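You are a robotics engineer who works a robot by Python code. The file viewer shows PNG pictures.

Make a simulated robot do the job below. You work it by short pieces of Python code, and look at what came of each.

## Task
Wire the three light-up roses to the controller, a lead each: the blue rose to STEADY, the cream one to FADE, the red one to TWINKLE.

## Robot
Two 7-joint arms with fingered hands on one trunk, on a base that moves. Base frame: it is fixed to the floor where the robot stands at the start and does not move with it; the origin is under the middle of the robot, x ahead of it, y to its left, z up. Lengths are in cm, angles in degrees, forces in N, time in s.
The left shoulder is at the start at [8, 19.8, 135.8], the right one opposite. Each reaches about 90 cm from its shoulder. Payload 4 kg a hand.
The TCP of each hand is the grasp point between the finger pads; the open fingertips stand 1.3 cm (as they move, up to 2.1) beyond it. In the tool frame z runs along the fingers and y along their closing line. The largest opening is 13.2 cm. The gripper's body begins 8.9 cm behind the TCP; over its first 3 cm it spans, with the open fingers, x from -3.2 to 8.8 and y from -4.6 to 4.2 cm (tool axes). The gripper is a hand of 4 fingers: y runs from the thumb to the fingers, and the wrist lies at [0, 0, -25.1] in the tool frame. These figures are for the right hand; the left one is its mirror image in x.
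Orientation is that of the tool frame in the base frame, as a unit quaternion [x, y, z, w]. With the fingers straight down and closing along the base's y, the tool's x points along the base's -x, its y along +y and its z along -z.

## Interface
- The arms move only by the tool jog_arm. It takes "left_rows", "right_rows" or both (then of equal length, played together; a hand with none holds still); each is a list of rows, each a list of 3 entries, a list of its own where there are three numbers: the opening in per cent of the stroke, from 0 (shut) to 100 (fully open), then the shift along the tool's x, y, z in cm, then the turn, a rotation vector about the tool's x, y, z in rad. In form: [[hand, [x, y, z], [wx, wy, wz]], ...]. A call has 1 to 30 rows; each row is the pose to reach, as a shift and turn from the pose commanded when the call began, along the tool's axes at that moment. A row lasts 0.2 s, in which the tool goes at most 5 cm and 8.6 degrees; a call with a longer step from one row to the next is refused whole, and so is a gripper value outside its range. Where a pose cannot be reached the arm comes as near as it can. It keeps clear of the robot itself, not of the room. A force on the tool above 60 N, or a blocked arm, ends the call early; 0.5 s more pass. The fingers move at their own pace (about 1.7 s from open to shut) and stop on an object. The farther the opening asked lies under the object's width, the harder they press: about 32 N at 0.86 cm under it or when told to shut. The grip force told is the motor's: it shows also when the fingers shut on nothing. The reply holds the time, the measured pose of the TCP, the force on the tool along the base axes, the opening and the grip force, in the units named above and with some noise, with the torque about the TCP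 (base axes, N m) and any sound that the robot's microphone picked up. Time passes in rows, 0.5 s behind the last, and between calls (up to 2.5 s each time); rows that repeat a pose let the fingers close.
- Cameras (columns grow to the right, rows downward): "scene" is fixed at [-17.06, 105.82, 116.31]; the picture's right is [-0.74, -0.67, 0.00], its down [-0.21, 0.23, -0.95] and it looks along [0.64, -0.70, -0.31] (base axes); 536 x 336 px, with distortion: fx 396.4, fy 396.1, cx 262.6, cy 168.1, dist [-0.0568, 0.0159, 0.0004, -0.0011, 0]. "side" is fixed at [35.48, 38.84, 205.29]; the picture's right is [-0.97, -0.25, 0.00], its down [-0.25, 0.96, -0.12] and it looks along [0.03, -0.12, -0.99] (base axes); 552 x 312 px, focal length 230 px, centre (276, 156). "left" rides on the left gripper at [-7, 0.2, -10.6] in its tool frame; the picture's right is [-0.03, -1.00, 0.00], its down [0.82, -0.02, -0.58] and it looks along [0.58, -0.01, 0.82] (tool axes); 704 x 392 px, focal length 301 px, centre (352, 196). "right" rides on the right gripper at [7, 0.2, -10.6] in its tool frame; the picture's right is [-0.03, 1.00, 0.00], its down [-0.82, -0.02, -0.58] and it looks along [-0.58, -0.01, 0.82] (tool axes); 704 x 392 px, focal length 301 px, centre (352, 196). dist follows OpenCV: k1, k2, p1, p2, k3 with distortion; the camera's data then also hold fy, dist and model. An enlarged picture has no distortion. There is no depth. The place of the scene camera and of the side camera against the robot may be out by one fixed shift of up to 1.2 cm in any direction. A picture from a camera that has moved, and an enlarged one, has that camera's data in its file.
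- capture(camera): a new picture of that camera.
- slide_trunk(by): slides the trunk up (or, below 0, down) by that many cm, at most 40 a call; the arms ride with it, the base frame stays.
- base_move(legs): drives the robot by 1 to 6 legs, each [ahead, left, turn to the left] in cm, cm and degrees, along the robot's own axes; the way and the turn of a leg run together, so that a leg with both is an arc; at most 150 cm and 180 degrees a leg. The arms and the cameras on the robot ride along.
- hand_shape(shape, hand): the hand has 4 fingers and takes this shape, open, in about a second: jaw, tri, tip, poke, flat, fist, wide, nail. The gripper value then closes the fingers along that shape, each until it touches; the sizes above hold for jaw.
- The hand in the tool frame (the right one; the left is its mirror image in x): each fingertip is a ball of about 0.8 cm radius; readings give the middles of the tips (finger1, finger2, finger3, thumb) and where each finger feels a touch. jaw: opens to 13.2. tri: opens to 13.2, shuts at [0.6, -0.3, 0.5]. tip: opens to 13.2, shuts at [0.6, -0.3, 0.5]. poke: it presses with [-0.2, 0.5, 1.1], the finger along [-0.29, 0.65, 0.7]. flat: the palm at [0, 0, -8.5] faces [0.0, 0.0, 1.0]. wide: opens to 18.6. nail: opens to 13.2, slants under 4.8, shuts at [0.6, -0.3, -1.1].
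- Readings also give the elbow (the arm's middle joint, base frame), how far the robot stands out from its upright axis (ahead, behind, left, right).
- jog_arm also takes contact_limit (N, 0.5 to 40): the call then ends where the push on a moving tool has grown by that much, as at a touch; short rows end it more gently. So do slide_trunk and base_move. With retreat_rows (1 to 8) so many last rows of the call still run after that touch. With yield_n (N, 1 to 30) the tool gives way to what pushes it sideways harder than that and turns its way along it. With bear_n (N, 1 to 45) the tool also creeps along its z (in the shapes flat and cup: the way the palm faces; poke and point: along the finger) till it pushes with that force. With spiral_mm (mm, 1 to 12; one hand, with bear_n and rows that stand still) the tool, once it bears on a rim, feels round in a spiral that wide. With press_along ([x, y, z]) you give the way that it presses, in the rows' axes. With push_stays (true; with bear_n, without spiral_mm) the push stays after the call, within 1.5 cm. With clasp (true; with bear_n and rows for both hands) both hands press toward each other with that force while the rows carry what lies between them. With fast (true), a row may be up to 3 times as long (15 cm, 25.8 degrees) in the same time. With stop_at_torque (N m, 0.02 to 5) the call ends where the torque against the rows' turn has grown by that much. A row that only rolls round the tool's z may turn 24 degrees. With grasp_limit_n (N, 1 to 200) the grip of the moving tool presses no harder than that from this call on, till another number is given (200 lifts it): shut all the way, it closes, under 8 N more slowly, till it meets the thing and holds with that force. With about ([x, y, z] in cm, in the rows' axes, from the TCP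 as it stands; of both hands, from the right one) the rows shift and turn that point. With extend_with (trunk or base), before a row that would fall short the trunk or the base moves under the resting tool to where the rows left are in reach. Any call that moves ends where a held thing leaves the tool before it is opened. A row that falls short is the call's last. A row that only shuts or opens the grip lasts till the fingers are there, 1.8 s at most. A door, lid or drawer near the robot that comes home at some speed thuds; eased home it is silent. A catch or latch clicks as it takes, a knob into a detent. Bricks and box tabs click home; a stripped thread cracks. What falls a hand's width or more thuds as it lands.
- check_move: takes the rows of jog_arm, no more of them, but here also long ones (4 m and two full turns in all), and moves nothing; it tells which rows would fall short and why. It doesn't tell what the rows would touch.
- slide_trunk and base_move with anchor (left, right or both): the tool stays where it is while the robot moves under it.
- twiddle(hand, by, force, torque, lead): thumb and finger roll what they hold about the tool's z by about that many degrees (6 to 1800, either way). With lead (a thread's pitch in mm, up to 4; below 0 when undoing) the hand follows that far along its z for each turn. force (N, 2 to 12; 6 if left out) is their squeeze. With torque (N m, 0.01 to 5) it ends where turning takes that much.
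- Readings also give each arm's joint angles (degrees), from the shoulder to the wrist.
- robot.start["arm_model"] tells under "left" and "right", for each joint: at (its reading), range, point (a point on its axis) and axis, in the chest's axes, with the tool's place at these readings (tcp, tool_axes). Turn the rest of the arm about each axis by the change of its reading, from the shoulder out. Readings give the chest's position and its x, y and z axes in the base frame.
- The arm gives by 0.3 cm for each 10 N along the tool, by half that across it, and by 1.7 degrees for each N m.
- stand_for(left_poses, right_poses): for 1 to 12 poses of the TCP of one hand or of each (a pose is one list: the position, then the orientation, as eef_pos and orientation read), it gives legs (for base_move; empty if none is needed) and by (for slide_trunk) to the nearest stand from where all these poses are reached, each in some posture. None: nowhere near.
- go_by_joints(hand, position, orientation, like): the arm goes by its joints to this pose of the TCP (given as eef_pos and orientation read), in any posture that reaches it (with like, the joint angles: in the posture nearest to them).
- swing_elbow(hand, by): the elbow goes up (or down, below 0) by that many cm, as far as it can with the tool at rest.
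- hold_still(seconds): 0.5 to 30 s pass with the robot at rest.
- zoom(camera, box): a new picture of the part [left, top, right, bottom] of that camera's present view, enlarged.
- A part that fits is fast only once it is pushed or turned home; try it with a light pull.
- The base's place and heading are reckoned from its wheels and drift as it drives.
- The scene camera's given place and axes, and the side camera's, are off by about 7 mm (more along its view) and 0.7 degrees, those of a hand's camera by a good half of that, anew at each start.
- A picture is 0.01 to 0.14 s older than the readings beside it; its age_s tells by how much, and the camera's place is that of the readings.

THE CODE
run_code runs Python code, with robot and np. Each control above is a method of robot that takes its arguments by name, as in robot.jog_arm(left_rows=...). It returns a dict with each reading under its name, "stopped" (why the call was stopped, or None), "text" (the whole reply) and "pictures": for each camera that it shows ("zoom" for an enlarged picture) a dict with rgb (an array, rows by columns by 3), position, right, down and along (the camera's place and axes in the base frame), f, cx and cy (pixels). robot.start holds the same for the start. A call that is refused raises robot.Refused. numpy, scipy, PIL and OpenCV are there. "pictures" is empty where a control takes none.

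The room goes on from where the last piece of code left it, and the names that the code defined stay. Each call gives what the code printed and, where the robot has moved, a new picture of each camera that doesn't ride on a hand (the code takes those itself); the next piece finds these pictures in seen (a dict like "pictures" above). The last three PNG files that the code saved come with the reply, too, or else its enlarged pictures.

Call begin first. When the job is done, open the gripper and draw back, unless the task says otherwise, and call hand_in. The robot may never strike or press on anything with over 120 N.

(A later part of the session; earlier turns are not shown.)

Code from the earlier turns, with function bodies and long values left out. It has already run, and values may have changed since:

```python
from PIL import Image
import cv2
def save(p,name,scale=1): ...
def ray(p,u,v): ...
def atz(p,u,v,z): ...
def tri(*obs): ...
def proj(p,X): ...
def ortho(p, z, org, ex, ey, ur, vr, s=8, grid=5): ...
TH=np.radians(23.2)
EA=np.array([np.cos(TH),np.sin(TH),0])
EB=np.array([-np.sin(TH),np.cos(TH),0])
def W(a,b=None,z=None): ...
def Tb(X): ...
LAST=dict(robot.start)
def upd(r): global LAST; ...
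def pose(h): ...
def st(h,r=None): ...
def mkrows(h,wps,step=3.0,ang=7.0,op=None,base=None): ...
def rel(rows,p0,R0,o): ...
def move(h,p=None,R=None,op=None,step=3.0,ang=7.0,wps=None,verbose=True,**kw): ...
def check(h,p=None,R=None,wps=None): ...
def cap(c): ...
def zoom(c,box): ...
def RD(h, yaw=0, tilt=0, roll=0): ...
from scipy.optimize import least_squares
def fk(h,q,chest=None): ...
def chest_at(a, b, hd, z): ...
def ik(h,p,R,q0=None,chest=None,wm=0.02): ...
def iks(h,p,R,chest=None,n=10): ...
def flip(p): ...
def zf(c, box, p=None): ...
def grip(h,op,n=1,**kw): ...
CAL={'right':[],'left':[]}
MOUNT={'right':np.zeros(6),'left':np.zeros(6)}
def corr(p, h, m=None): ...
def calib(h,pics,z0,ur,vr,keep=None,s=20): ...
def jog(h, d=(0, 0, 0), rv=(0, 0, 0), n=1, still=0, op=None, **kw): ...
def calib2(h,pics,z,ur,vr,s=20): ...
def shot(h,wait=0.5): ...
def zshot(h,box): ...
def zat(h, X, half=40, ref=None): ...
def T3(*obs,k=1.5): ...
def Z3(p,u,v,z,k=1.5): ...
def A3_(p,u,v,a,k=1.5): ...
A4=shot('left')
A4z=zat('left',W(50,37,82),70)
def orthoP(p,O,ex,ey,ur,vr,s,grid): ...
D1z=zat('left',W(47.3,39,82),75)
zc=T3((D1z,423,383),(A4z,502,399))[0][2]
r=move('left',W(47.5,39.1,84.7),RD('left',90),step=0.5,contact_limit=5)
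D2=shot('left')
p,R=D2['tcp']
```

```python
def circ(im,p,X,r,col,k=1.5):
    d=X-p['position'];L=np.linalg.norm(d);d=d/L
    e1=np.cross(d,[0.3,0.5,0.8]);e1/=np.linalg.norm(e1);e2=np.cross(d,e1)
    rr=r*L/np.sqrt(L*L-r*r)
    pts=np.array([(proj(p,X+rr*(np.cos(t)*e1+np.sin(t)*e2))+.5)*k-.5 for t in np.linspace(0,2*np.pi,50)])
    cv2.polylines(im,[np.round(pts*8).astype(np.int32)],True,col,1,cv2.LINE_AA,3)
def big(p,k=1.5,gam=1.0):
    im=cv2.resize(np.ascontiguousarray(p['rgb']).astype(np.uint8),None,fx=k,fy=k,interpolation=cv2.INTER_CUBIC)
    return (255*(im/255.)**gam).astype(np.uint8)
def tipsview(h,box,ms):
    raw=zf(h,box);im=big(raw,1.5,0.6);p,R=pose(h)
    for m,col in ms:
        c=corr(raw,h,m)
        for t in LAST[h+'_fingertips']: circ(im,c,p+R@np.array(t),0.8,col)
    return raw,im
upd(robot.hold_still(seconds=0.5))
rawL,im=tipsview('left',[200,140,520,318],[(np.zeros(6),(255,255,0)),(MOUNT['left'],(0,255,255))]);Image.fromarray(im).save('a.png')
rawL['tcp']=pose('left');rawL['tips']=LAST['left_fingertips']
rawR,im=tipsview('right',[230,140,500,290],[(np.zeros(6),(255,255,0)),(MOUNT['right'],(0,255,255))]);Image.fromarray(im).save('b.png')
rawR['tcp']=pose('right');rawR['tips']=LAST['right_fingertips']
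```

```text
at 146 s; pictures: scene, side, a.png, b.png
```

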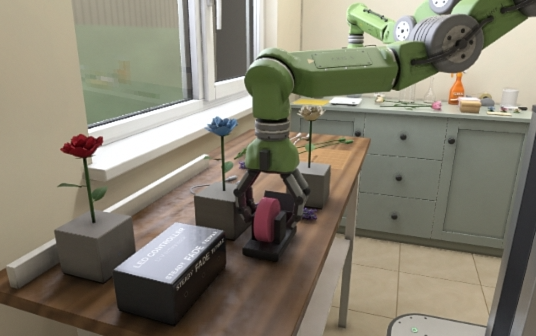

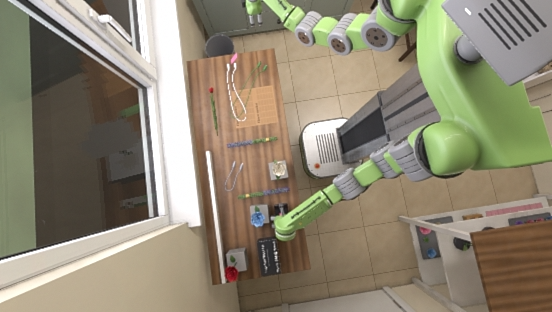

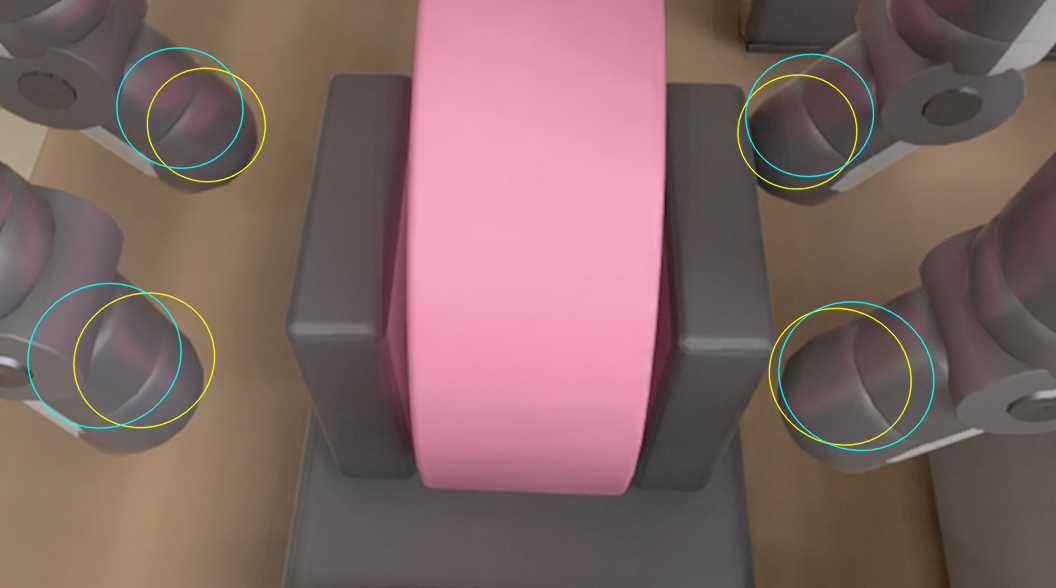

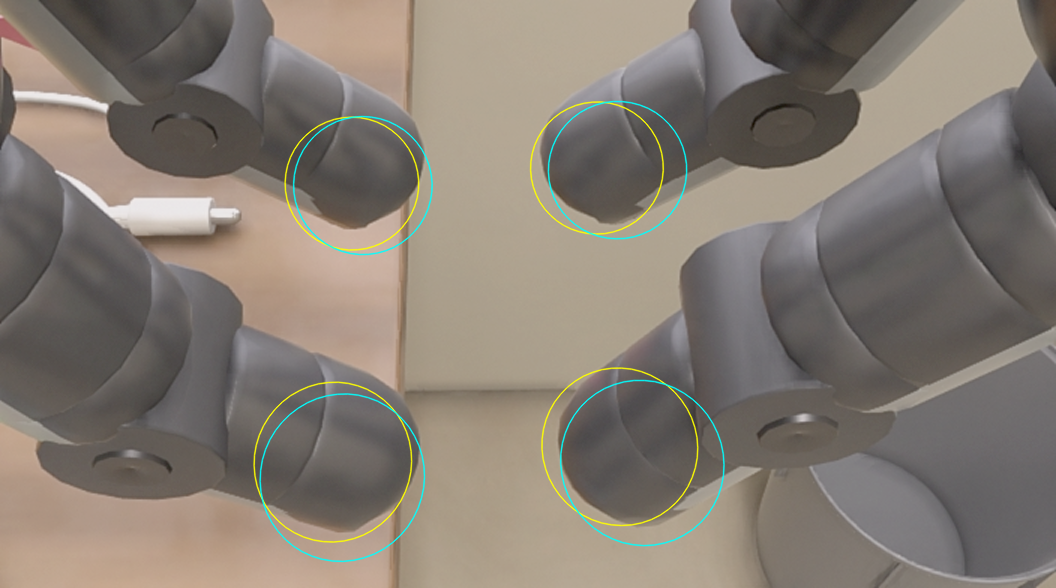

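```python
TIPOBS={'left':(rawL,[((1.8,-4.15,.5),(199,135)),((-1.8,-4.15,.5),(133,383)),((1.8,4.15,.5),(807,147)),((-1.8,4.15,.5),(851,403))]),
 'right':(rawR,[((-1.8,1.52,.5),(358,158)),((1.8,1.52,.5),(341,449)),((-1.8,-1.52,.5),(607,153)),((1.8,-1.52,.5),(637,443))])}
for h in TIPOBS:
    raw=TIPOBS[h][0];p,R=raw['tcp'];print(h,R.T@(raw['position']-p),R.T@raw['along'],R.T@raw['right'])
    for pc in CAL[h][:3]:
        p,R=pc['tcp'];print('   ',R.T@(pc['position']-p),R.T@pc['along'])
def getobs(h,pics,z=78.0,ur=[10,36],vr=[40,66],s=20):
    ps=[corr(p,h) for p in pics]
    ims=[cv2.cvtColor(ortho(p,z,[0,0],-EB,EA,ur,vr,s=s,grid=0),cv2.COLOR_RGB2GRAY) for p in ps]
    sift=cv2.SIFT_create(contrastThreshold=0.015);feats=[]
    for p,im in zip(ps,ims):
        mask=cv2.erode((im>85).astype(np.uint8),np.ones((5,5)))
        mask=np.maximum(mask,cv2.morphologyEx(mask,cv2.MORPH_CLOSE,np.ones((21,21))))
        mask[:int((vr[1]-57)*s)]=0
        feats.append(sift.detectAndCompute(im,mask))
    obs=[]
    def px(i,pt): return proj(ps[i],W(vr[1]-pt[1]/s,-(ur[0]+pt[0]/s),z))
    for i in range(len(ps)):
        for j in range(i):
            o=[]
            for a,b in cv2.BFMatcher().knnMatch(feats[i][1],feats[j][1],k=2):
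                A=np.array(feats[i][0][a.queryIdx].pt);B=np.array(feats[j][0][a.trainIdx].pt)
                if a.distance<0.7*b.distance and np.linalg.norm(A-B)<0.8*s: o.append((i,j,*px(i,A),*px(j,B)))
            obs+=o[::max(1,len(o)//40)]
    return np.array(obs)
OBS={h:getobs(h,CAL[h]) for h in CAL}
def fit(h,wt=1/0.04,free_z=True):
    pics=CAL[h];obs=OBS[h];n=len(pics);raw,tp=TIPOBS[h]
    def res(x,parts=False):
        z=x[6];cs=[corr(p,h,x[:6]+x[7+6*i:13+6*i]) for i,p in enumerate(pics)];out=np.zeros((len(obs),2,2))
        for k in(0,1):
            for i,c in enumerate(cs):
                sel=obs[:,k]==i
                d=c['along']+((obs[sel,2+2*k]-c['cx'])/c['f'])[:,None]*c['right']+((obs[sel,3+2*k]-c['cy'])/c['f'])[:,None]*c['down']
                out[sel,k]=(c['position']+d*((z-c['position'][2])/d[:,2])[:,None])[:,:2]
        e=(out[:,0]-out[:,1]).ravel()/0.05;e=np.sign(e)*np.sqrt(2*(np.sqrt(1+e*e)-1))
        c=corr(raw,h,x[:6]);p,R=raw['tcp'];te=[]
        for t,uv in tp:
            X=p+R@np.array(t);te+=list((proj(c,X)-((np.array(uv)+.5)/1.5-.5))/c['f']*((X-c['position'])@c['along']))
        nz=x[7:].reshape(n,6)
        if parts: return np.median(np.abs(out[:,0]-out[:,1])),np.array(te),nz
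        return np.r_[e,np.array(te)*wt,x[:3]/0.3,x[3:6]/0.006,(nz[:,:3]/0.08).ravel(),(nz[:,3:]/0.002).ravel(),(z-78.0)/(0.3 if free_z else 0.01)]
    s=least_squares(res,np.r_[np.zeros(6),78,np.zeros(6*n)]);x=s.x
    me,te,nz=res(x,True)
    print(h,'m',x[:3],np.degrees(x[3:6]),'z',x[6],'med',me,'tip err',te,'nuis',np.abs(nz[:,:3]).max(),np.degrees(np.abs(nz[:,3:]).max()))
    return x
for h in('right','left'):
    fit(h,wt=0.0);x=fit(h);MOUNT[h]=x[:6]
```

```text
left [ -6.82   0.18 -10.6 ] [ 0.58 -0.01  0.82] [0.02 1.   0.  ]
    [ -7.02   0.09 -10.64] [ 0.58 -0.02  0.82]
    [ -7.12   0.02 -10.59] [ 0.58 -0.01  0.82]
    [ -7.08   0.15 -10.67] [ 0.58 -0.01  0.82]
right [  6.86   0.21 -10.81] [-0.58 -0.01  0.81] [ 0.03 -1.    0.  ]
    [  6.88   0.19 -10.65] [-0.58 -0.01  0.82]
    [  6.88   0.29 -10.63] [-0.58 -0.01  0.82]
    [  6.84   0.06 -10.71] [-0.58 -0.01  0.82]
right m [-0.14  0.01  0.63] [ 0.   -0.28  0.02] z 78.11216563737453 med 0.007032174094334875 tip err [0.01 0.17 0.06 0.17 0.17 0.16 0.2  0.15] nuis 0.10668152991774585 0.08808506384674478
right m [-0.01  0.15  0.51] [-0.01 -0.39 -0.08] z 77.94289322364615 med 0.0071785495673681865 tip err [-0.08  0.04 -0.03 -0.    0.06  0.03  0.08 -0.01] nuis 0.12161861136629926 0.08638450334830526
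left m [-0.07 -0.13  1.25] [-0.08 -0.08  0.05] z 78.68872057013805 med 0.0075839414703544605 tip err [-0.18 -0.02 -0.17  0.14  0.3  -0.02  0.39  0.11] nuis 0.15603598977161895 0.07925758972116319
left m [ 0.06 -0.15  0.55] [-0.1  -0.27 -0.02] z 78.74587766882807 med 0.007641054199428177 tip err [-0.05  0.02 -0.    0.01  0.    0.02  0.05 -0.03] nuis 0.14330416397895412 0.0994265712477182
at 146 s; pictures: none, as the robot has not moved
```

```python
c=corr(rawL,'left');p,R=rawL['tcp']
for z in(85.0,85.4,85.8):
    print(z,[Z3(c,*uv,z) for uv in[(289,328),(332,75),(772,345),(742,86)]])
print(Tb(p))
```

```text
85.0 [array([45.13, 37.51, 85.  ]), array([45.15, 41.2 , 85.  ]), array([50.43, 37.43, 85.  ]), array([50.52, 41.13, 85.  ])]
85.4 [array([45.23, 37.31, 85.4 ]), array([45.25, 40.85, 85.4 ]), array([50.31, 37.24, 85.4 ]), array([50.4 , 40.78, 85.4 ])]
85.8 [array([45.33, 37.11, 85.8 ]), array([45.35, 40.51, 85.8 ]), array([50.2 , 37.04, 85.8 ]), array([50.29, 40.44, 85.8 ])]
[47.37 38.96 84.68]
at 146 s; pictures: none, as the robot has not moved
```

```python
jog('left',(0.4,0.15,-0.5),n=2)
r=grip('left',20,n=3);st('left');print(r['left_fingertips'],r.get('left_touch'))
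pd0=pose('left')
r=jog('left',(0,0,2),n=5,still=4);st('left');print(r['left_mean force'],Tb(r['left_ft_torque']),r['left_fingertips'],r.get('left_touch'))
save(shot('left',0),'a.png',1.5)
save(zoom('scene',[190,150,350,280]),'b.png',1.5)
```

```text
left T [47.84 39.17 83.94] x [-0.  1.  0.] z [-0.01  0.   -1.  ] F [ 2.17 -1.8   0.  ] w 4.49 g 32.0 stop None t 148.3
[[-1.79, 3.04, 0.52], [1.74, 3.16, 0.46], [1.78, -3.31, 0.52], [-1.92, -2.59, 0.34]] [[-1.86, 2.62, 0.52], [1.86, 2.83, 0.5], [1.83, -2.84, 0.49], [-1.58, -2.96, 0.83]]
left T [47.79 39.16 86.11] x [0. 1. 0.] z [-0.01  0.   -1.  ] F [ -0.63   0.05 -18.  ] w 4.51 g 32.2 stop None t 150.9
[0.0, 0.23, -17.67] [ 0.1  -0.03  0.04] [[-1.79, 3.04, 0.52], [1.74, 3.16, 0.46], [1.78, -3.31, 0.52], [-1.92, -2.59, 0.34]] [[-1.79, 2.58, 0.59], [1.91, 2.82, 0.53], [1.84, -2.78, 0.51], [-1.64, -2.9, 0.81]]
at 151 s; pictures: scene, side, a.png, b.png
```

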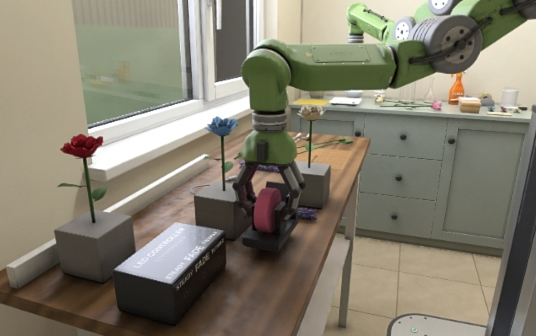

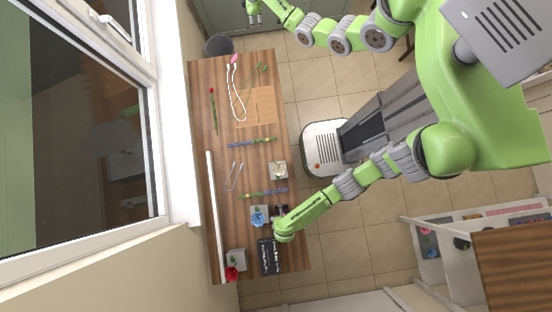

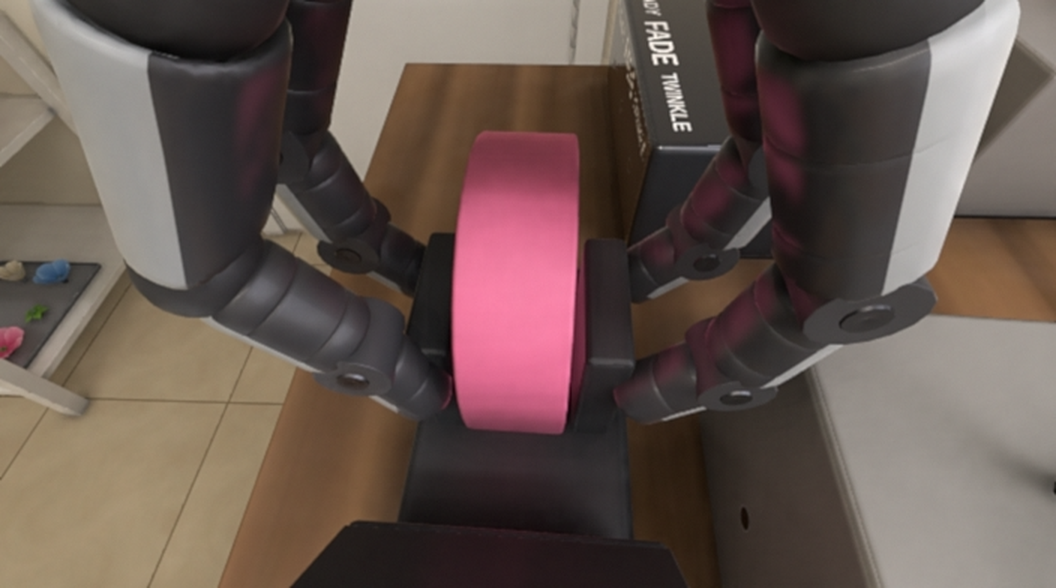

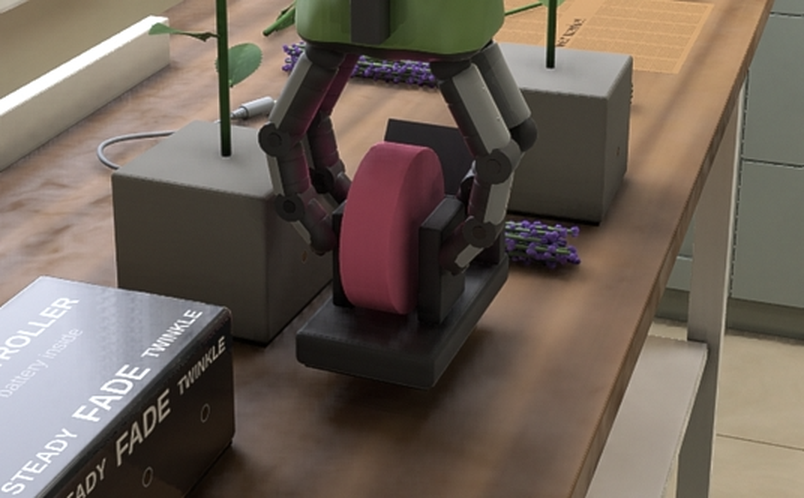

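```python
r=jog('left',(0,0,-1.2),n=4,still=3);st('left')
D3=shot('left',0)
im=ortho(D3,80.6,[0,0],-EB,EA,[-50,-28],[34,58],s=28,grid=2)
im2=ortho(D3,78,[0,0],-EB,EA,[-60,-28],[34,58],s=28,grid=2)
Image.fromarray((255*(np.hstack([im,im2])/255.)**0.6).astype(np.uint8)).save('a.png')
```

```text
left T [48.01 39.2  84.95] x [ 0.    1.   -0.01] z [-0.   -0.01 -1.  ] F [  0.21   0.24 -18.1 ] w 4.51 g 32.4 stop None t 152.3
at 152 s; pictures: scene, side, a.png
```

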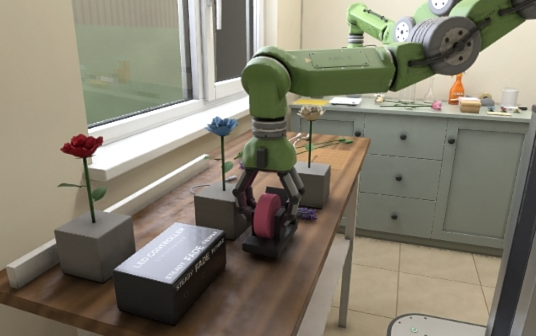

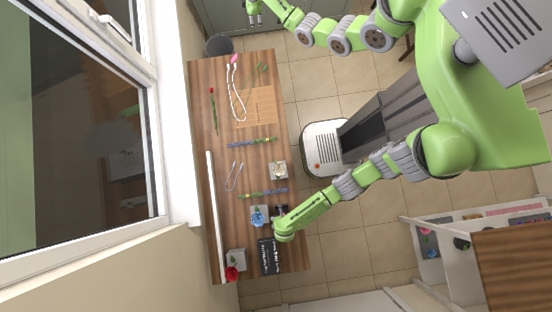

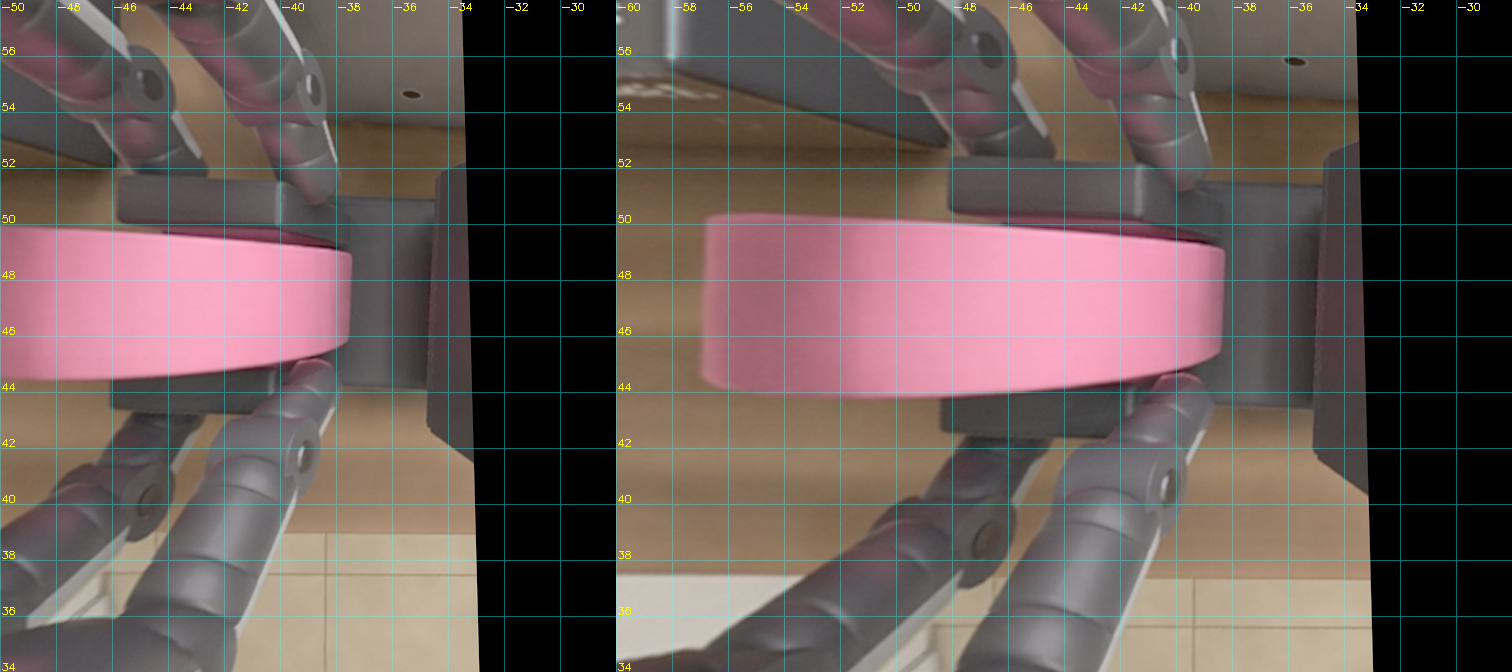

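```python
r=jog('left',(-6.2,0,0),rv=(0,0,1.5),n=12,still=3);st('left')
for i in range(8):
    r=jog('left',(0,0,-0.25),still=3)
    print(r['left_eef_pos'][2],r['left_mean force'])
    if r['left_mean force'][2]>-3: break
D4=shot('left',0)
Image.fromarray((255*(np.hstack([ortho(D4,79.8,[0,0],-EB,EA,[-50,-28],[30,52],s=28,grid=2),ortho(D4,78,[0,0],-EB,EA,[-70,-48],[30,52],s=28,grid=2)])/255.)**0.6).astype(np.uint8)).save('a.png')
save(zoom('scene',[190,160,350,290]),'b.png',1.5)
```

```text
left T [41.66 39.21 85.05] x [-0.03  1.   -0.01] z [-0.   -0.01 -1.  ] F [ -0.28   0.88 -17.4 ] w 4.51 g 32.4 stop None t 155.4
84.86 [0.22, 0.25, -17.65]
84.48 [-0.04, -0.08, -17.88]
84.29 [0.09, 0.17, -17.8]
84.17 [0.0, -0.3, -14.91]
84.15 [-0.05, 1.29, -9.37]
84.13 [0.44, 2.81, -3.79]
84.14 [-0.03, 2.17, 2.84]
at 162 s; pictures: scene, side, a.png, b.png
```

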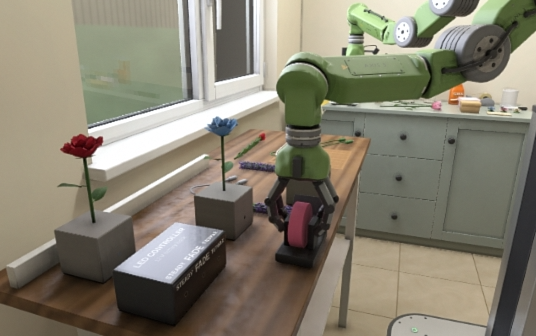

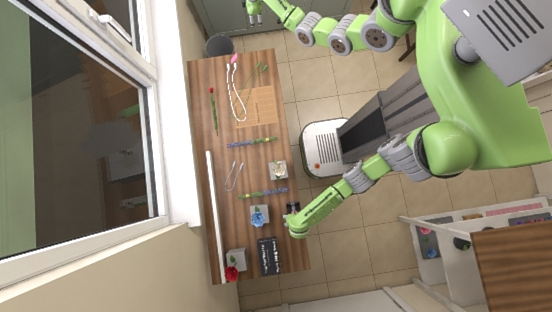

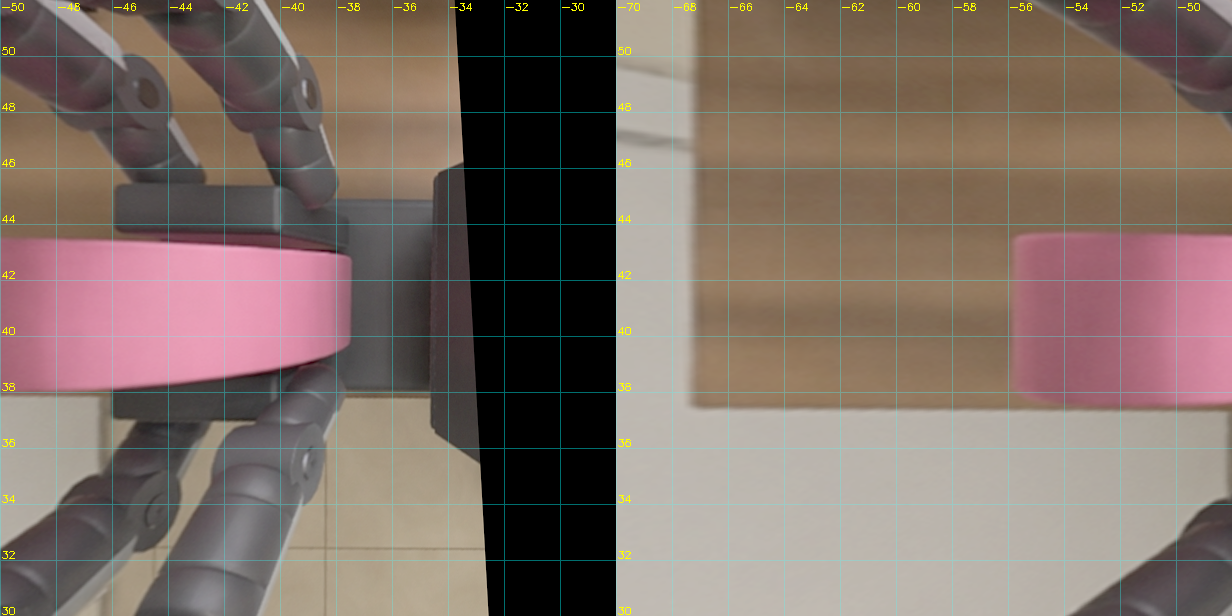

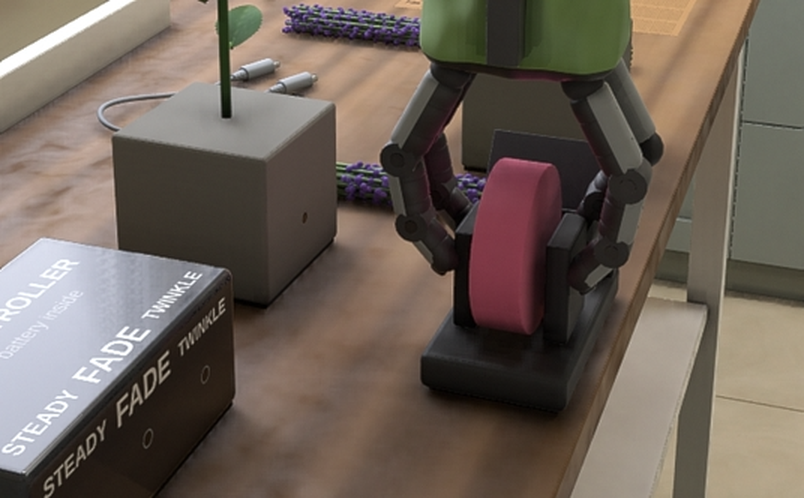

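```python
r=grip('left',58,n=2);st('left')
jog('left',(0,0,12),n=8);st('left')
move('left',W(45,30,104),RD('left',90),step=2.5)
r=upd(robot.base_move(legs=[[3,34,0]]));print(r['robot x, y, heading'],r['stopped'],Tb(list(r['robot x, y, heading'][:2])+[0]))
r=upd(robot.slide_trunk(by=-4));st('left');st('right')
move('left',W(54,57,98),RD('left',90),op=100,step=2.5)
E1=shot('left');save(E1,'a.png',1.5)
Image.fromarray((255*(ortho(E1,84.7,[0,0],-EB,EA,[-72,-46],[46,72],s=28,grid=2)/255.)**0.6).astype(np.uint8)).save('b.png')
```

```text
left T [41.61 39.1  84.16] x [-0.03  1.   -0.01] z [ 0. -0. -1.] F [ 0.18 -0.08 -0.2 ] w 7.68 g 0.1 stop None t 165.1
left T [41.62 39.2  95.02] x [-0.03  1.   -0.01] z [ 0. -0. -1.] F [-0.03  0.45 -0.3 ] w 7.68 g 0.0 stop None t 167.1
left T [ 44.97  29.94 104.34] x [-0.  1.  0.] z [-0.  0. -1.] F [ 0.54 -0.77 -0.5 ] w 7.68 g 0.0 stop None t 168.9
[-10.53, 32.4, 22.6] None [ 3.09 33.93  0.  ]
left T [ 47.86  63.9  100.16] x [-0.  1.  0.] z [-0.  0. -1.] F [-0.24 -0.55  0.5 ] w 7.68 g 0.0 stop None t 172.9
right T [ 48.07 -25.64  95.56] x [-1. -0. -0.] z [ 0.  0. -1.] F [-0.22 -0.01 -0.3 ] w 1.48 g 0.0 stop None t 172.9
left T [54.18 57.17 97.95] x [-0.  1.  0.] z [-0.  0. -1.] F [ 0.72 -0.09 -0.3 ] w 13.18 g 0.1 stop None t 174.5
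at 175 s; pictures: scene, side, a.png, b.png
```

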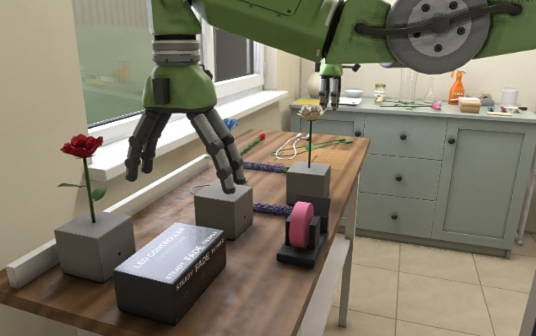

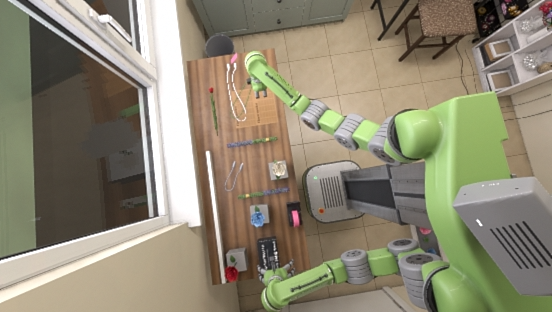

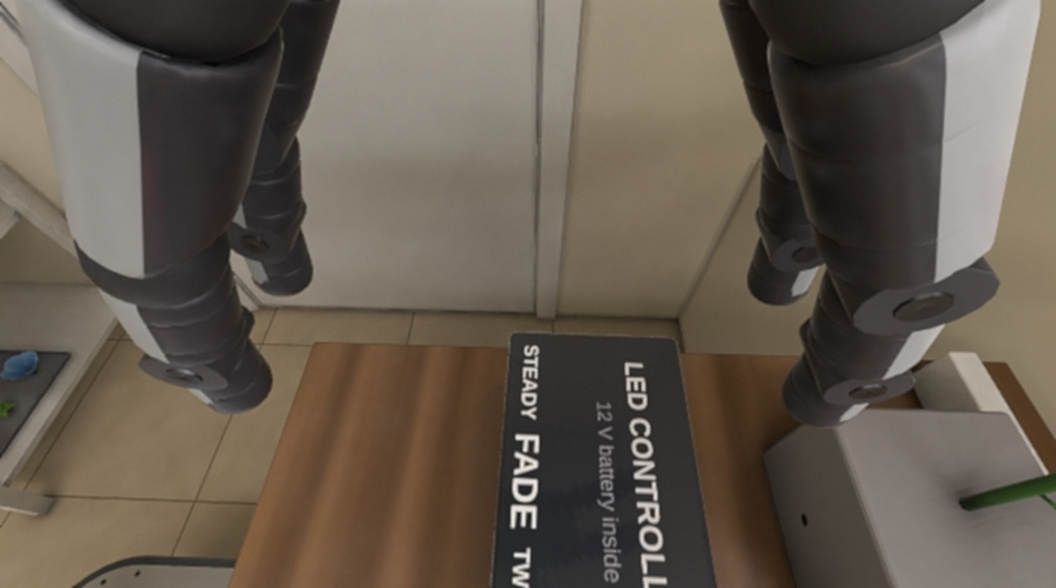

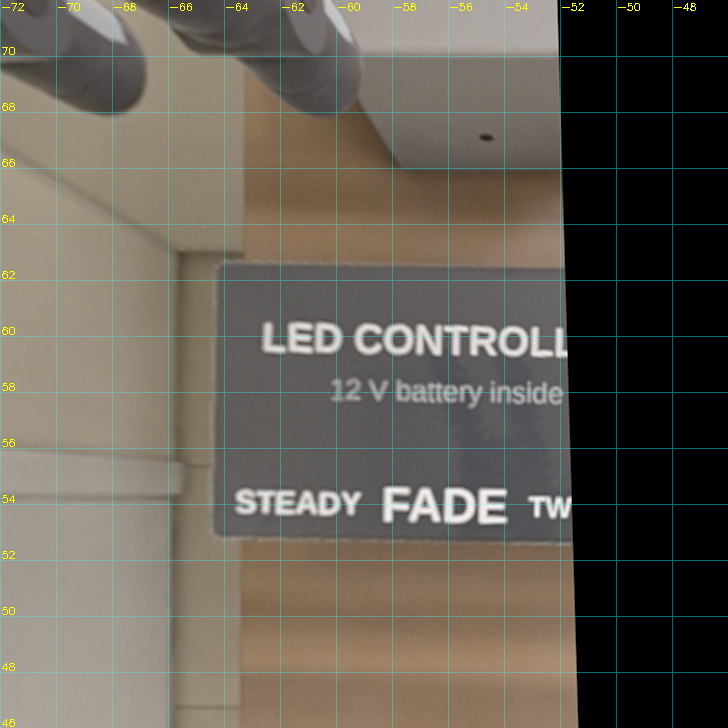

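```python
move('left',W(57.7,56.1,91),RD('left',89),op=92,step=1.5)
r=move('left',W(57.7,56.1,82.8),RD('left',89),step=0.5,contact_limit=5)
E2=shot('left');save(E2,'a.png',1.5)
print(LAST['left_joint angles'])
```

```text
left T [57.64 55.82 91.15] x [0.02 1.   0.  ] z [ 0.  0. -1.] F [-0.46  0.96  0.5 ] w 12.11 g 0.0 stop None t 176.8
left T [57.73 56.33 82.74] x [0.02 1.   0.  ] z [ 0.  0. -1.] F [ 0.32  0.74 -0.3 ] w 12.11 g 0.1 stop None t 180.8
[3.6, 2.1, 49.3, 37.0, 33.9, -106.8, 29.6]
at 181 s; pictures: scene, side, a.png
```

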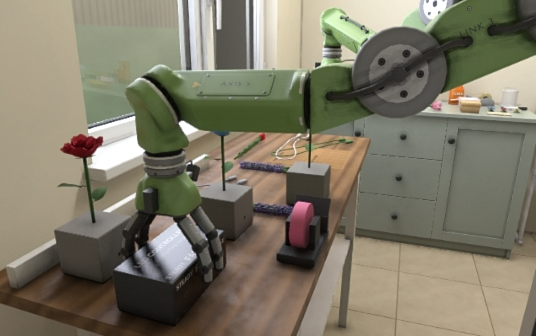

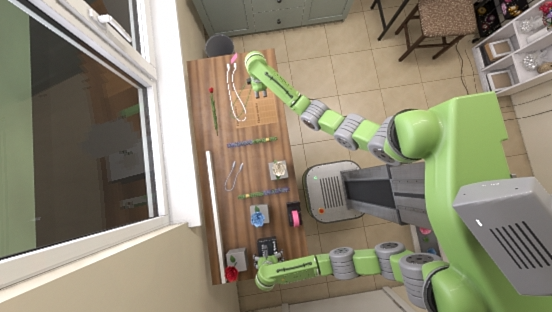

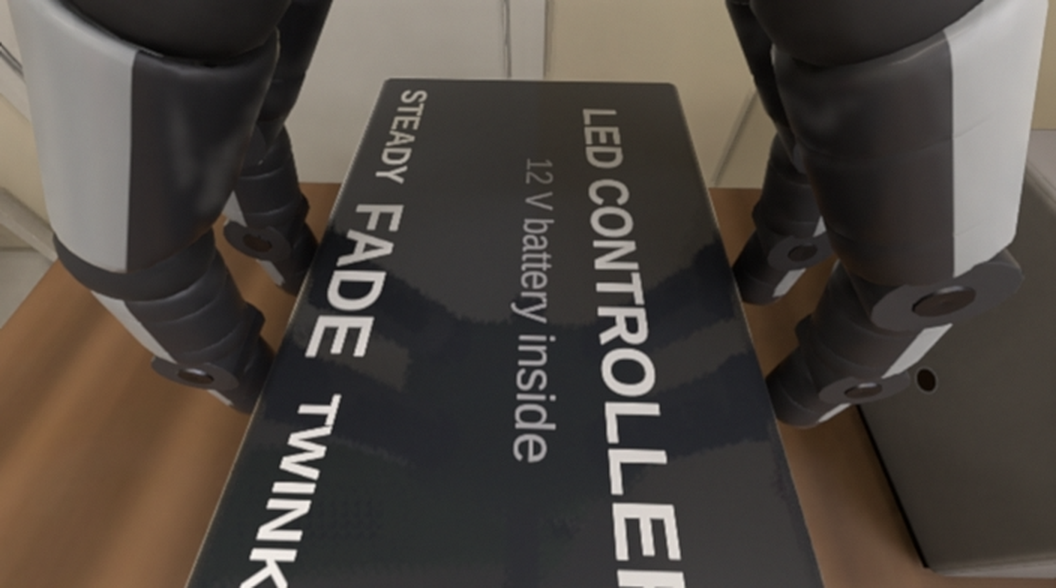

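```python
jog('left',(-0.2,0,0))
r=grip('left',60,n=3);st('left');print(r['left_fingertips'],r.get('left_touch'))
for i in range(7):
    r=jog('left',(0,0,0.25),still=3)
    print(r['left_eef_pos'][2],r['left_mean force'],Tb(r['left_ft_torque']))
    if r['left_mean force'][2]<-32: break
save(zoom('scene',[90,190,270,335]),'b.png',1.5)
```

```text
left T [57.8  56.24 82.78] x [0.01 1.   0.  ] z [ 0.  0. -1.] F [ 1.93 -0.07 -0.3 ] w 9.37 g 32.0 stop None t 183.4
[[-1.82, 5.36, 0.53], [1.78, 5.37, 0.54], [1.77, -5.51, 0.64], [-1.85, -5.55, 0.63]] [[-1.83, 5.0, 0.5], [1.76, 5.0, 0.4], [1.79, -5.01, 0.57], [-1.79, -4.96, 0.48]]
82.79 [3.16, 2.34, -2.83] [-0.02 -0.06  0.02]
82.89 [1.56, 0.34, -9.02] [-0.01 -0.1   0.02]
82.97 [0.03, 0.05, -12.89] [ 0.04 -0.02  0.02]
83.25 [-0.24, 0.44, -12.58] [ 0.01 -0.   -0.01]
83.95 [-0.22, -0.16, -12.71] [0.04 0.01 0.03]
84.24 [-0.32, -0.06, -12.64] [ 0.03 -0.02 -0.01]
84.48 [-0.12, 0.01, -12.52] [0.   0.01 0.01]
at 191 s; pictures: scene, side, b.png
```

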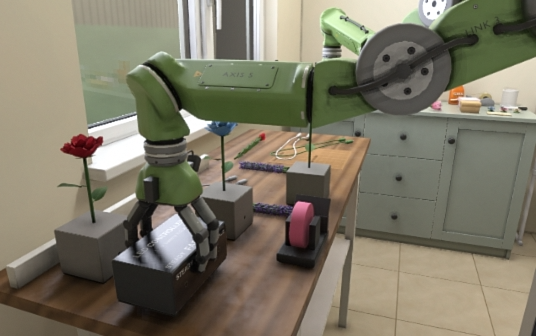

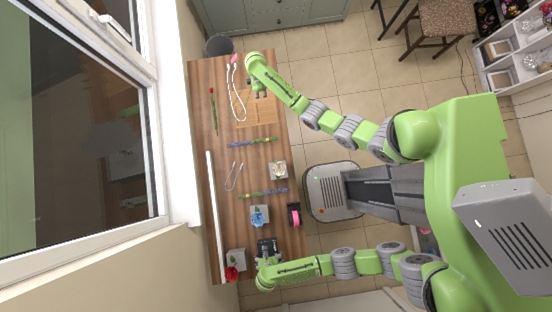

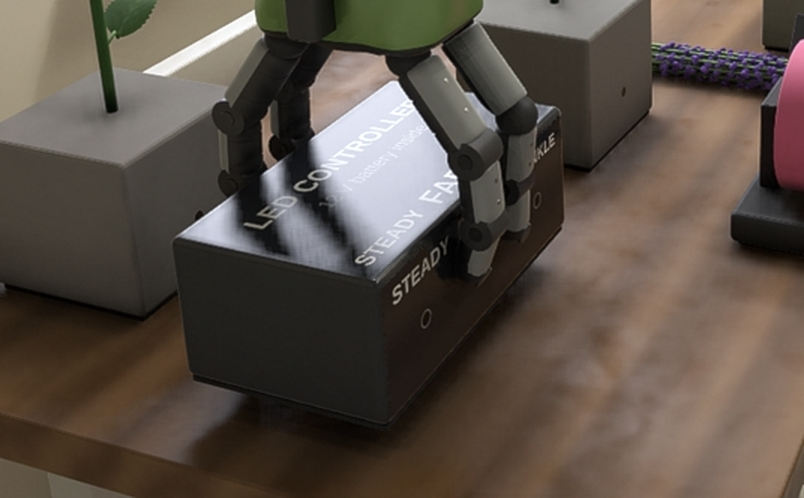

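```python
r=jog('left',(-2.7,0,-0.8),n=8,still=3);st('left')
for i in range(10):
    r=jog('left',(0,0,-0.2),still=3)
    print(r['left_eef_pos'][2],r['left_mean force'])
    if r['left_mean force'][2]>-2: break
grip('left',92,n=2);st('left')
jog('left',(0,0,10),n=7);st('left')
move('left',W(50,55,104),RD('left',0),op=30,step=2.5)
save(shot('left'),'a.png',1.5)
```

```text
left T [54.83 56.21 83.56] x [ 0.02  1.   -0.  ] z [-0.01 -0.   -1.  ] F [  0.8   -0.67 -13.4 ] w 9.37 g 32.3 stop None t 193.0
83.43 [-0.38, -0.24, -12.61]
83.19 [0.19, 0.01, -12.61]
83.12 [0.25, 0.01, -12.98]
82.95 [0.35, -0.15, -12.94]
82.79 [-0.33, -0.04, -10.49]
82.74 [-1.66, -0.76, -6.18]
82.7 [-0.73, -2.23, -1.51]
left T [54.64 56.09 82.74] x [0.02 1.   0.  ] z [ 0.  0. -1.] F [-1.26  0.11 -0.5 ] w 12.04 g 0.0 stop None t 202.8
left T [54.75 56.28 92.23] x [0.02 1.   0.  ] z [ 0.  0. -1.] F [ 0.22  0.77 -0.4 ] w 12.04 g 0.0 stop None t 204.7
left T [ 50.13  54.91 104.14] x [ 1. -0.  0.] z [ 0.  0. -1.] F [-0.33 -0.51 -0.5 ] w 3.88 g 0.1 stop None t 207.8
at 208 s; pictures: scene, side, a.png
```

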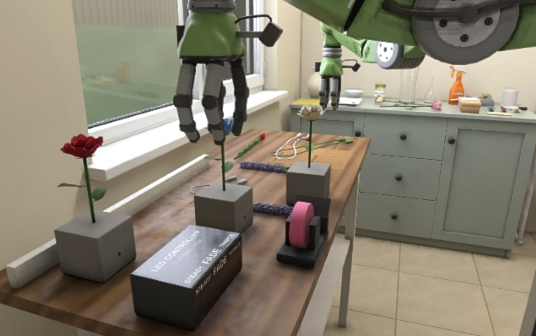

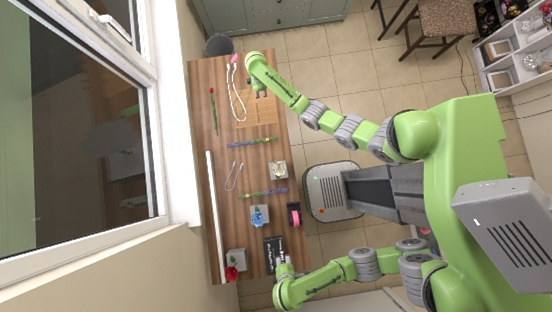

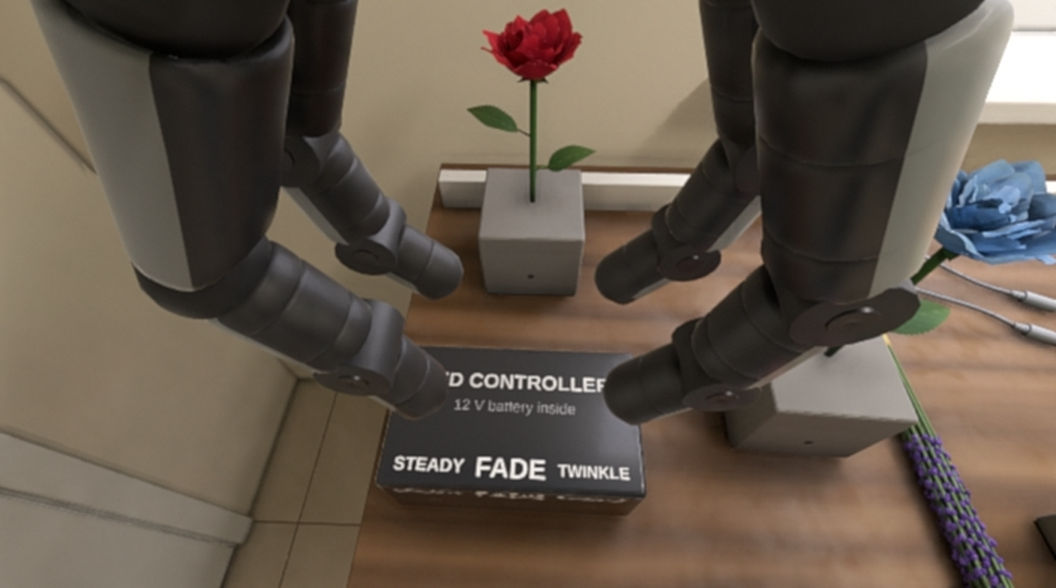

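```python
ROSES={'cream':W(45.9,14.6,100.3),'blue':W(58.6,35.3,100.5),'red':W(73.4,56.1,100.5)}
def segd(X,A,B):
    t=np.clip((X-A)@(B-A)/((B-A)@(B-A)),0,1);return np.linalg.norm(X-(A+t*(B-A)))
def clear(h,q,chest=None):
    p,R,pts=fk(h,q,chest);segs=[(pts[1],pts[2],7),(pts[2],pts[3],7),(pts[3],pts[5],5),(pts[5],p-R[:,2]*15,3.5),(p-R[:,2]*14,p-R[:,2]*3,5)]
    return {k:round(min(segd(X,A,B)-r for A,B,r in segs)-3.8,1) for k,X in ROSES.items()}
for ba,bb,zc in[(6,0,128),(6,5,126),(6,-5,130),(6,-3,124)]:
    ch=chest_at(ba,bb,-0.6,zc);print('base',ba,bb,zc)
    for h,a,b in(('left',69.8,8.9),('right',66,10.8)):
        for z in(79.6,95):
            q,e,mg=ik(h,W(a,b,z),RD(h,-115),[0,30,20,30,35,-105,-150 if h=='left' else 30],ch)
            print('  ',h,z,np.round(q),round(e,2),round(mg),clear(h,q,ch),Tb(fk(h,q,ch)[2][3]))
```

```text
base 6 0 128
   left 79.6 [ -10.   44.    3.   46.   37. -113. -157.] 0.0 15 {'cream': np.float64(-2.5), 'blue': np.float64(15.6), 'red': np.float64(38.5)} [ 39.73  14.74 107.03]
   left 95 [ -10.   35.   43.   30.   52. -138. -142.] 0.0 26 {'cream': np.float64(4.3), 'blue': np.float64(19.9), 'red': np.float64(38.5)} [ 40.19  14.64 114.3 ]
   right 79.6 [-31.  68. -12.  19.  27. -90.  82.] 0.33 14 {'cream': np.float64(7.7), 'blue': np.float64(17.3), 'red': np.float64(37.6)} [ 40.82  -3.83 115.76]
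   right 95 [ -31.   52.   20.   32.   48. -132.  103.] 0.0 30 {'cream': np.float64(11.7), 'blue': np.float64(16.8), 'red': np.float64(37.1)} [ 39.68  -4.51 116.06]
base 6 5 126
   left 79.6 [ -15.   47.    3.   43.   38. -114. -151.] 0.0 21 {'cream': np.float64(-2.8), 'blue': np.float64(14.2), 'red': np.float64(37.8)} [ 40.3   17.26 106.56]
   left 95 [ -15.   40.   39.   29.   53. -139. -136.] 0.0 25 {'cream': np.float64(3.9), 'blue': np.float64(17.9), 'red': np.float64(38.5)} [ 40.87  17.1  113.86]
   right 79.6 [ -27.   44.   14.   32.   35. -110.   86.] 0.0 30 {'cream': np.float64(4.9), 'blue': np.float64(17.1), 'red': np.float64(37.3)} [ 38.56  -2.55 108.25]
   right 95 [ -27.   42.   38.   29.   53. -139.  104.] 0.0 25 {'cream': np.float64(11.4), 'blue': np.float64(16.8), 'red': np.float64(37.1)} [ 38.94  -2.37 113.96]
base 6 -5 130
   left 79.6 [  -5.   42.    2.   46.   35. -110. -164.] 0.0 8 {'cream': np.float64(-0.9), 'blue': np.float64(17.0), 'red': np.float64(38.7)} [ 39.44  12.07 108.24]
   left 95 [  -5.   32.   41.   35.   52. -138. -147.] 0.0 25 {'cream': np.float64(4.7), 'blue': np.float64(19.9), 'red': np.float64(38.5)} [ 39.8   12.04 114.33]
   right 79.6 [-35.  68. -12.  19.  25. -84.  83.] 2.87 14 {'cream': np.float64(8.2), 'blue': np.float64(18.5), 'red': np.float64(39.5)} [ 39.49  -7.13 117.18]
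   right 95 [ -35.   70.   -2.   26.   38. -115.   97.] 0.01 24 {'cream': np.float64(11.7), 'blue': np.float64(16.8), 'red': np.float64(37.1)} [ 40.58  -6.4  121.55]
base 6 -3 124
   left 79.6 [  -7.   42.    3.   56.   44. -126. -153.] 0.0 19 {'cream': np.float64(-5.3), 'blue': np.float64(16.0), 'red': np.float64(38.6)} [ 39.46  13.16 102.44]
   left 95 [  -7.   35.   51.   25.   57. -144. -140.] 0.0 20 {'cream': np.float64(2.9), 'blue': np.float64(19.9), 'red': np.float64(38.5)} [ 40.29  13.04 112.69]
   right 79.6 [-33.  72. -12.  19.  29. -95.  86.] 0.45 14 {'cream': np.float64(7.6), 'blue': np.float64(17.3), 'red': np.float64(37.7)} [ 40.77  -5.31 113.89]
   right 95 [ -33.   62.   12.   32.   50. -134.  108.] 0.0 30 {'cream': np.float64(11.7), 'blue': np.float64(16.8), 'red': np.float64(37.1)} [ 40.45  -5.52 115.18]
at 208 s; pictures: none, as the robot has not moved
```

```python
def basepos():
    x,y,hd=LAST['robot x, y, heading'];t=Tb([x,y,0]);return np.array([t[0],t[1],hd-np.degrees(TH)])
def goto_base(a,b,hd=0,**kw):
    c=basepos();t=np.radians(c[2]);d=np.array([a,b])-c[:2]
    leg=[float(d[0]*np.cos(t)+d[1]*np.sin(t)),float(-d[0]*np.sin(t)+d[1]*np.cos(t)),float(hd-c[2])]
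    if abs(leg[2])<1: leg[2]=0.0
    r=upd(robot.base_move(legs=[leg],**kw));print('base',basepos(),r['stopped']);return r
def trunk(z,**kw):
    r=upd(robot.slide_trunk(by=float(z-LAST['chest position'][2]),**kw));print('chest',LAST['chest position'][2],r['stopped']);return r
move('left',W(48,72,122),RD('left',0,50),step=3)
print(LAST['left_joint angles'])
move('right',W(52,-12,108),RD('right',0,0),op=30,step=2.5)
print(LAST['right_joint angles'])
goto_base(6,6)
st('left');st('right')
```

```text
left T [ 48.01  72.22 121.91] x [0.64 0.   0.77] z [ 0.77 -0.01 -0.64] F [-0.7   1.17 -0.1 ] w 3.88 g 0.0 stop None t 211.1
[47.6, -27.9, 78.0, 99.8, 88.6, -137.2, -60.4]
right T [ 51.96 -12.03 108.15] x [-1. -0. -0.] z [ 0.  0. -1.] F [-0.79  0.45  0.  ] w 4.03 g 0.1 stop None t 213.8
[32.4, 9.7, 64.3, 44.5, 75.6, -165.1, -47.4]
base [ 6.39  5.43 -0.2 ] None
left T [ 51.15  44.02 121.95] x [0.65 0.   0.76] z [ 0.76 -0.01 -0.65] F [ 0.14 -0.17  0.1 ] w 3.88 g 0.2 stop None t 216.6
right T [ 55.29 -40.34 108.11] x [-1. -0. -0.] z [ 0.    0.01 -1.  ] F [ 0.3  -1.33 -0.3 ] w 4.03 g 0.1 stop None t 216.6
at 217 s; pictures: scene, side
```

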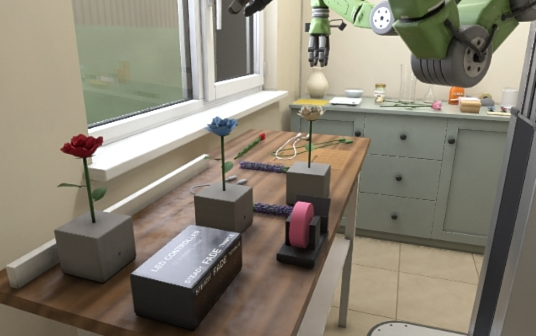

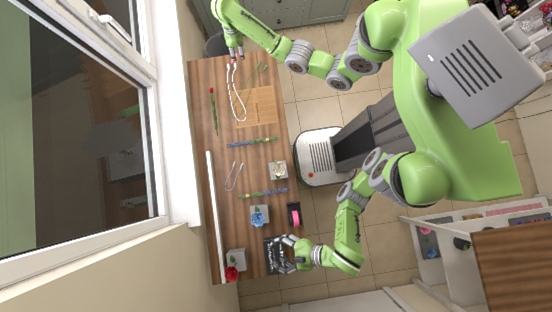

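```python
move('left',W(46,56,124),RD('left',0,50),step=3)
move('right',W(63,-14,109),RD('right',-30),step=3)
trunk(128);st('right');st('left')
move('right',W(66,6,94),RD('right',-115),step=2.5)
print(LAST['right_joint angles'],clear('right',LAST['right_joint angles']))
G1=shot('right');save(G1,'a.png',1.5)
```

```text
left T [ 46.02  55.96 124.13] x [0.64 0.   0.77] z [ 0.77  0.   -0.64] F [0.66 0.26 0.2 ] w 3.88 g 0.1 stop None t 218.8
right T [ 63.06 -13.99 108.89] x [-0.86  0.5  -0.  ] z [-0.   -0.01 -1.  ] F [ 0.51 -0.33 -0.8 ] w 4.03 g 0.1 stop None t 221.9
chest 128.17 None
right T [ 62.93 -13.91  97.14] x [-0.87  0.5  -0.  ] z [-0.   -0.01 -1.  ] F [ 0.41 -0.07  0.1 ] w 4.03 g 0.1 stop None t 223.9
left T [ 45.98  56.17 112.36] x [0.64 0.   0.77] z [ 0.77  0.   -0.64] F [0.21 0.24 0.2 ] w 3.88 g 0.1 stop None t 223.9
right T [65.93  5.95 94.11] x [ 0.42  0.91 -0.  ] z [-0. -0. -1.] F [-0.47  0.42  1.2 ] w 4.03 g 0.0 stop None t 226.9
[-21.1, 28.4, 62.4, 11.6, 46.0, -128.4, 92.0] {'cream': np.float64(12.8), 'blue': np.float64(21.3), 'red': np.float64(41.8)}
at 227 s; pictures: scene, side, a.png
```

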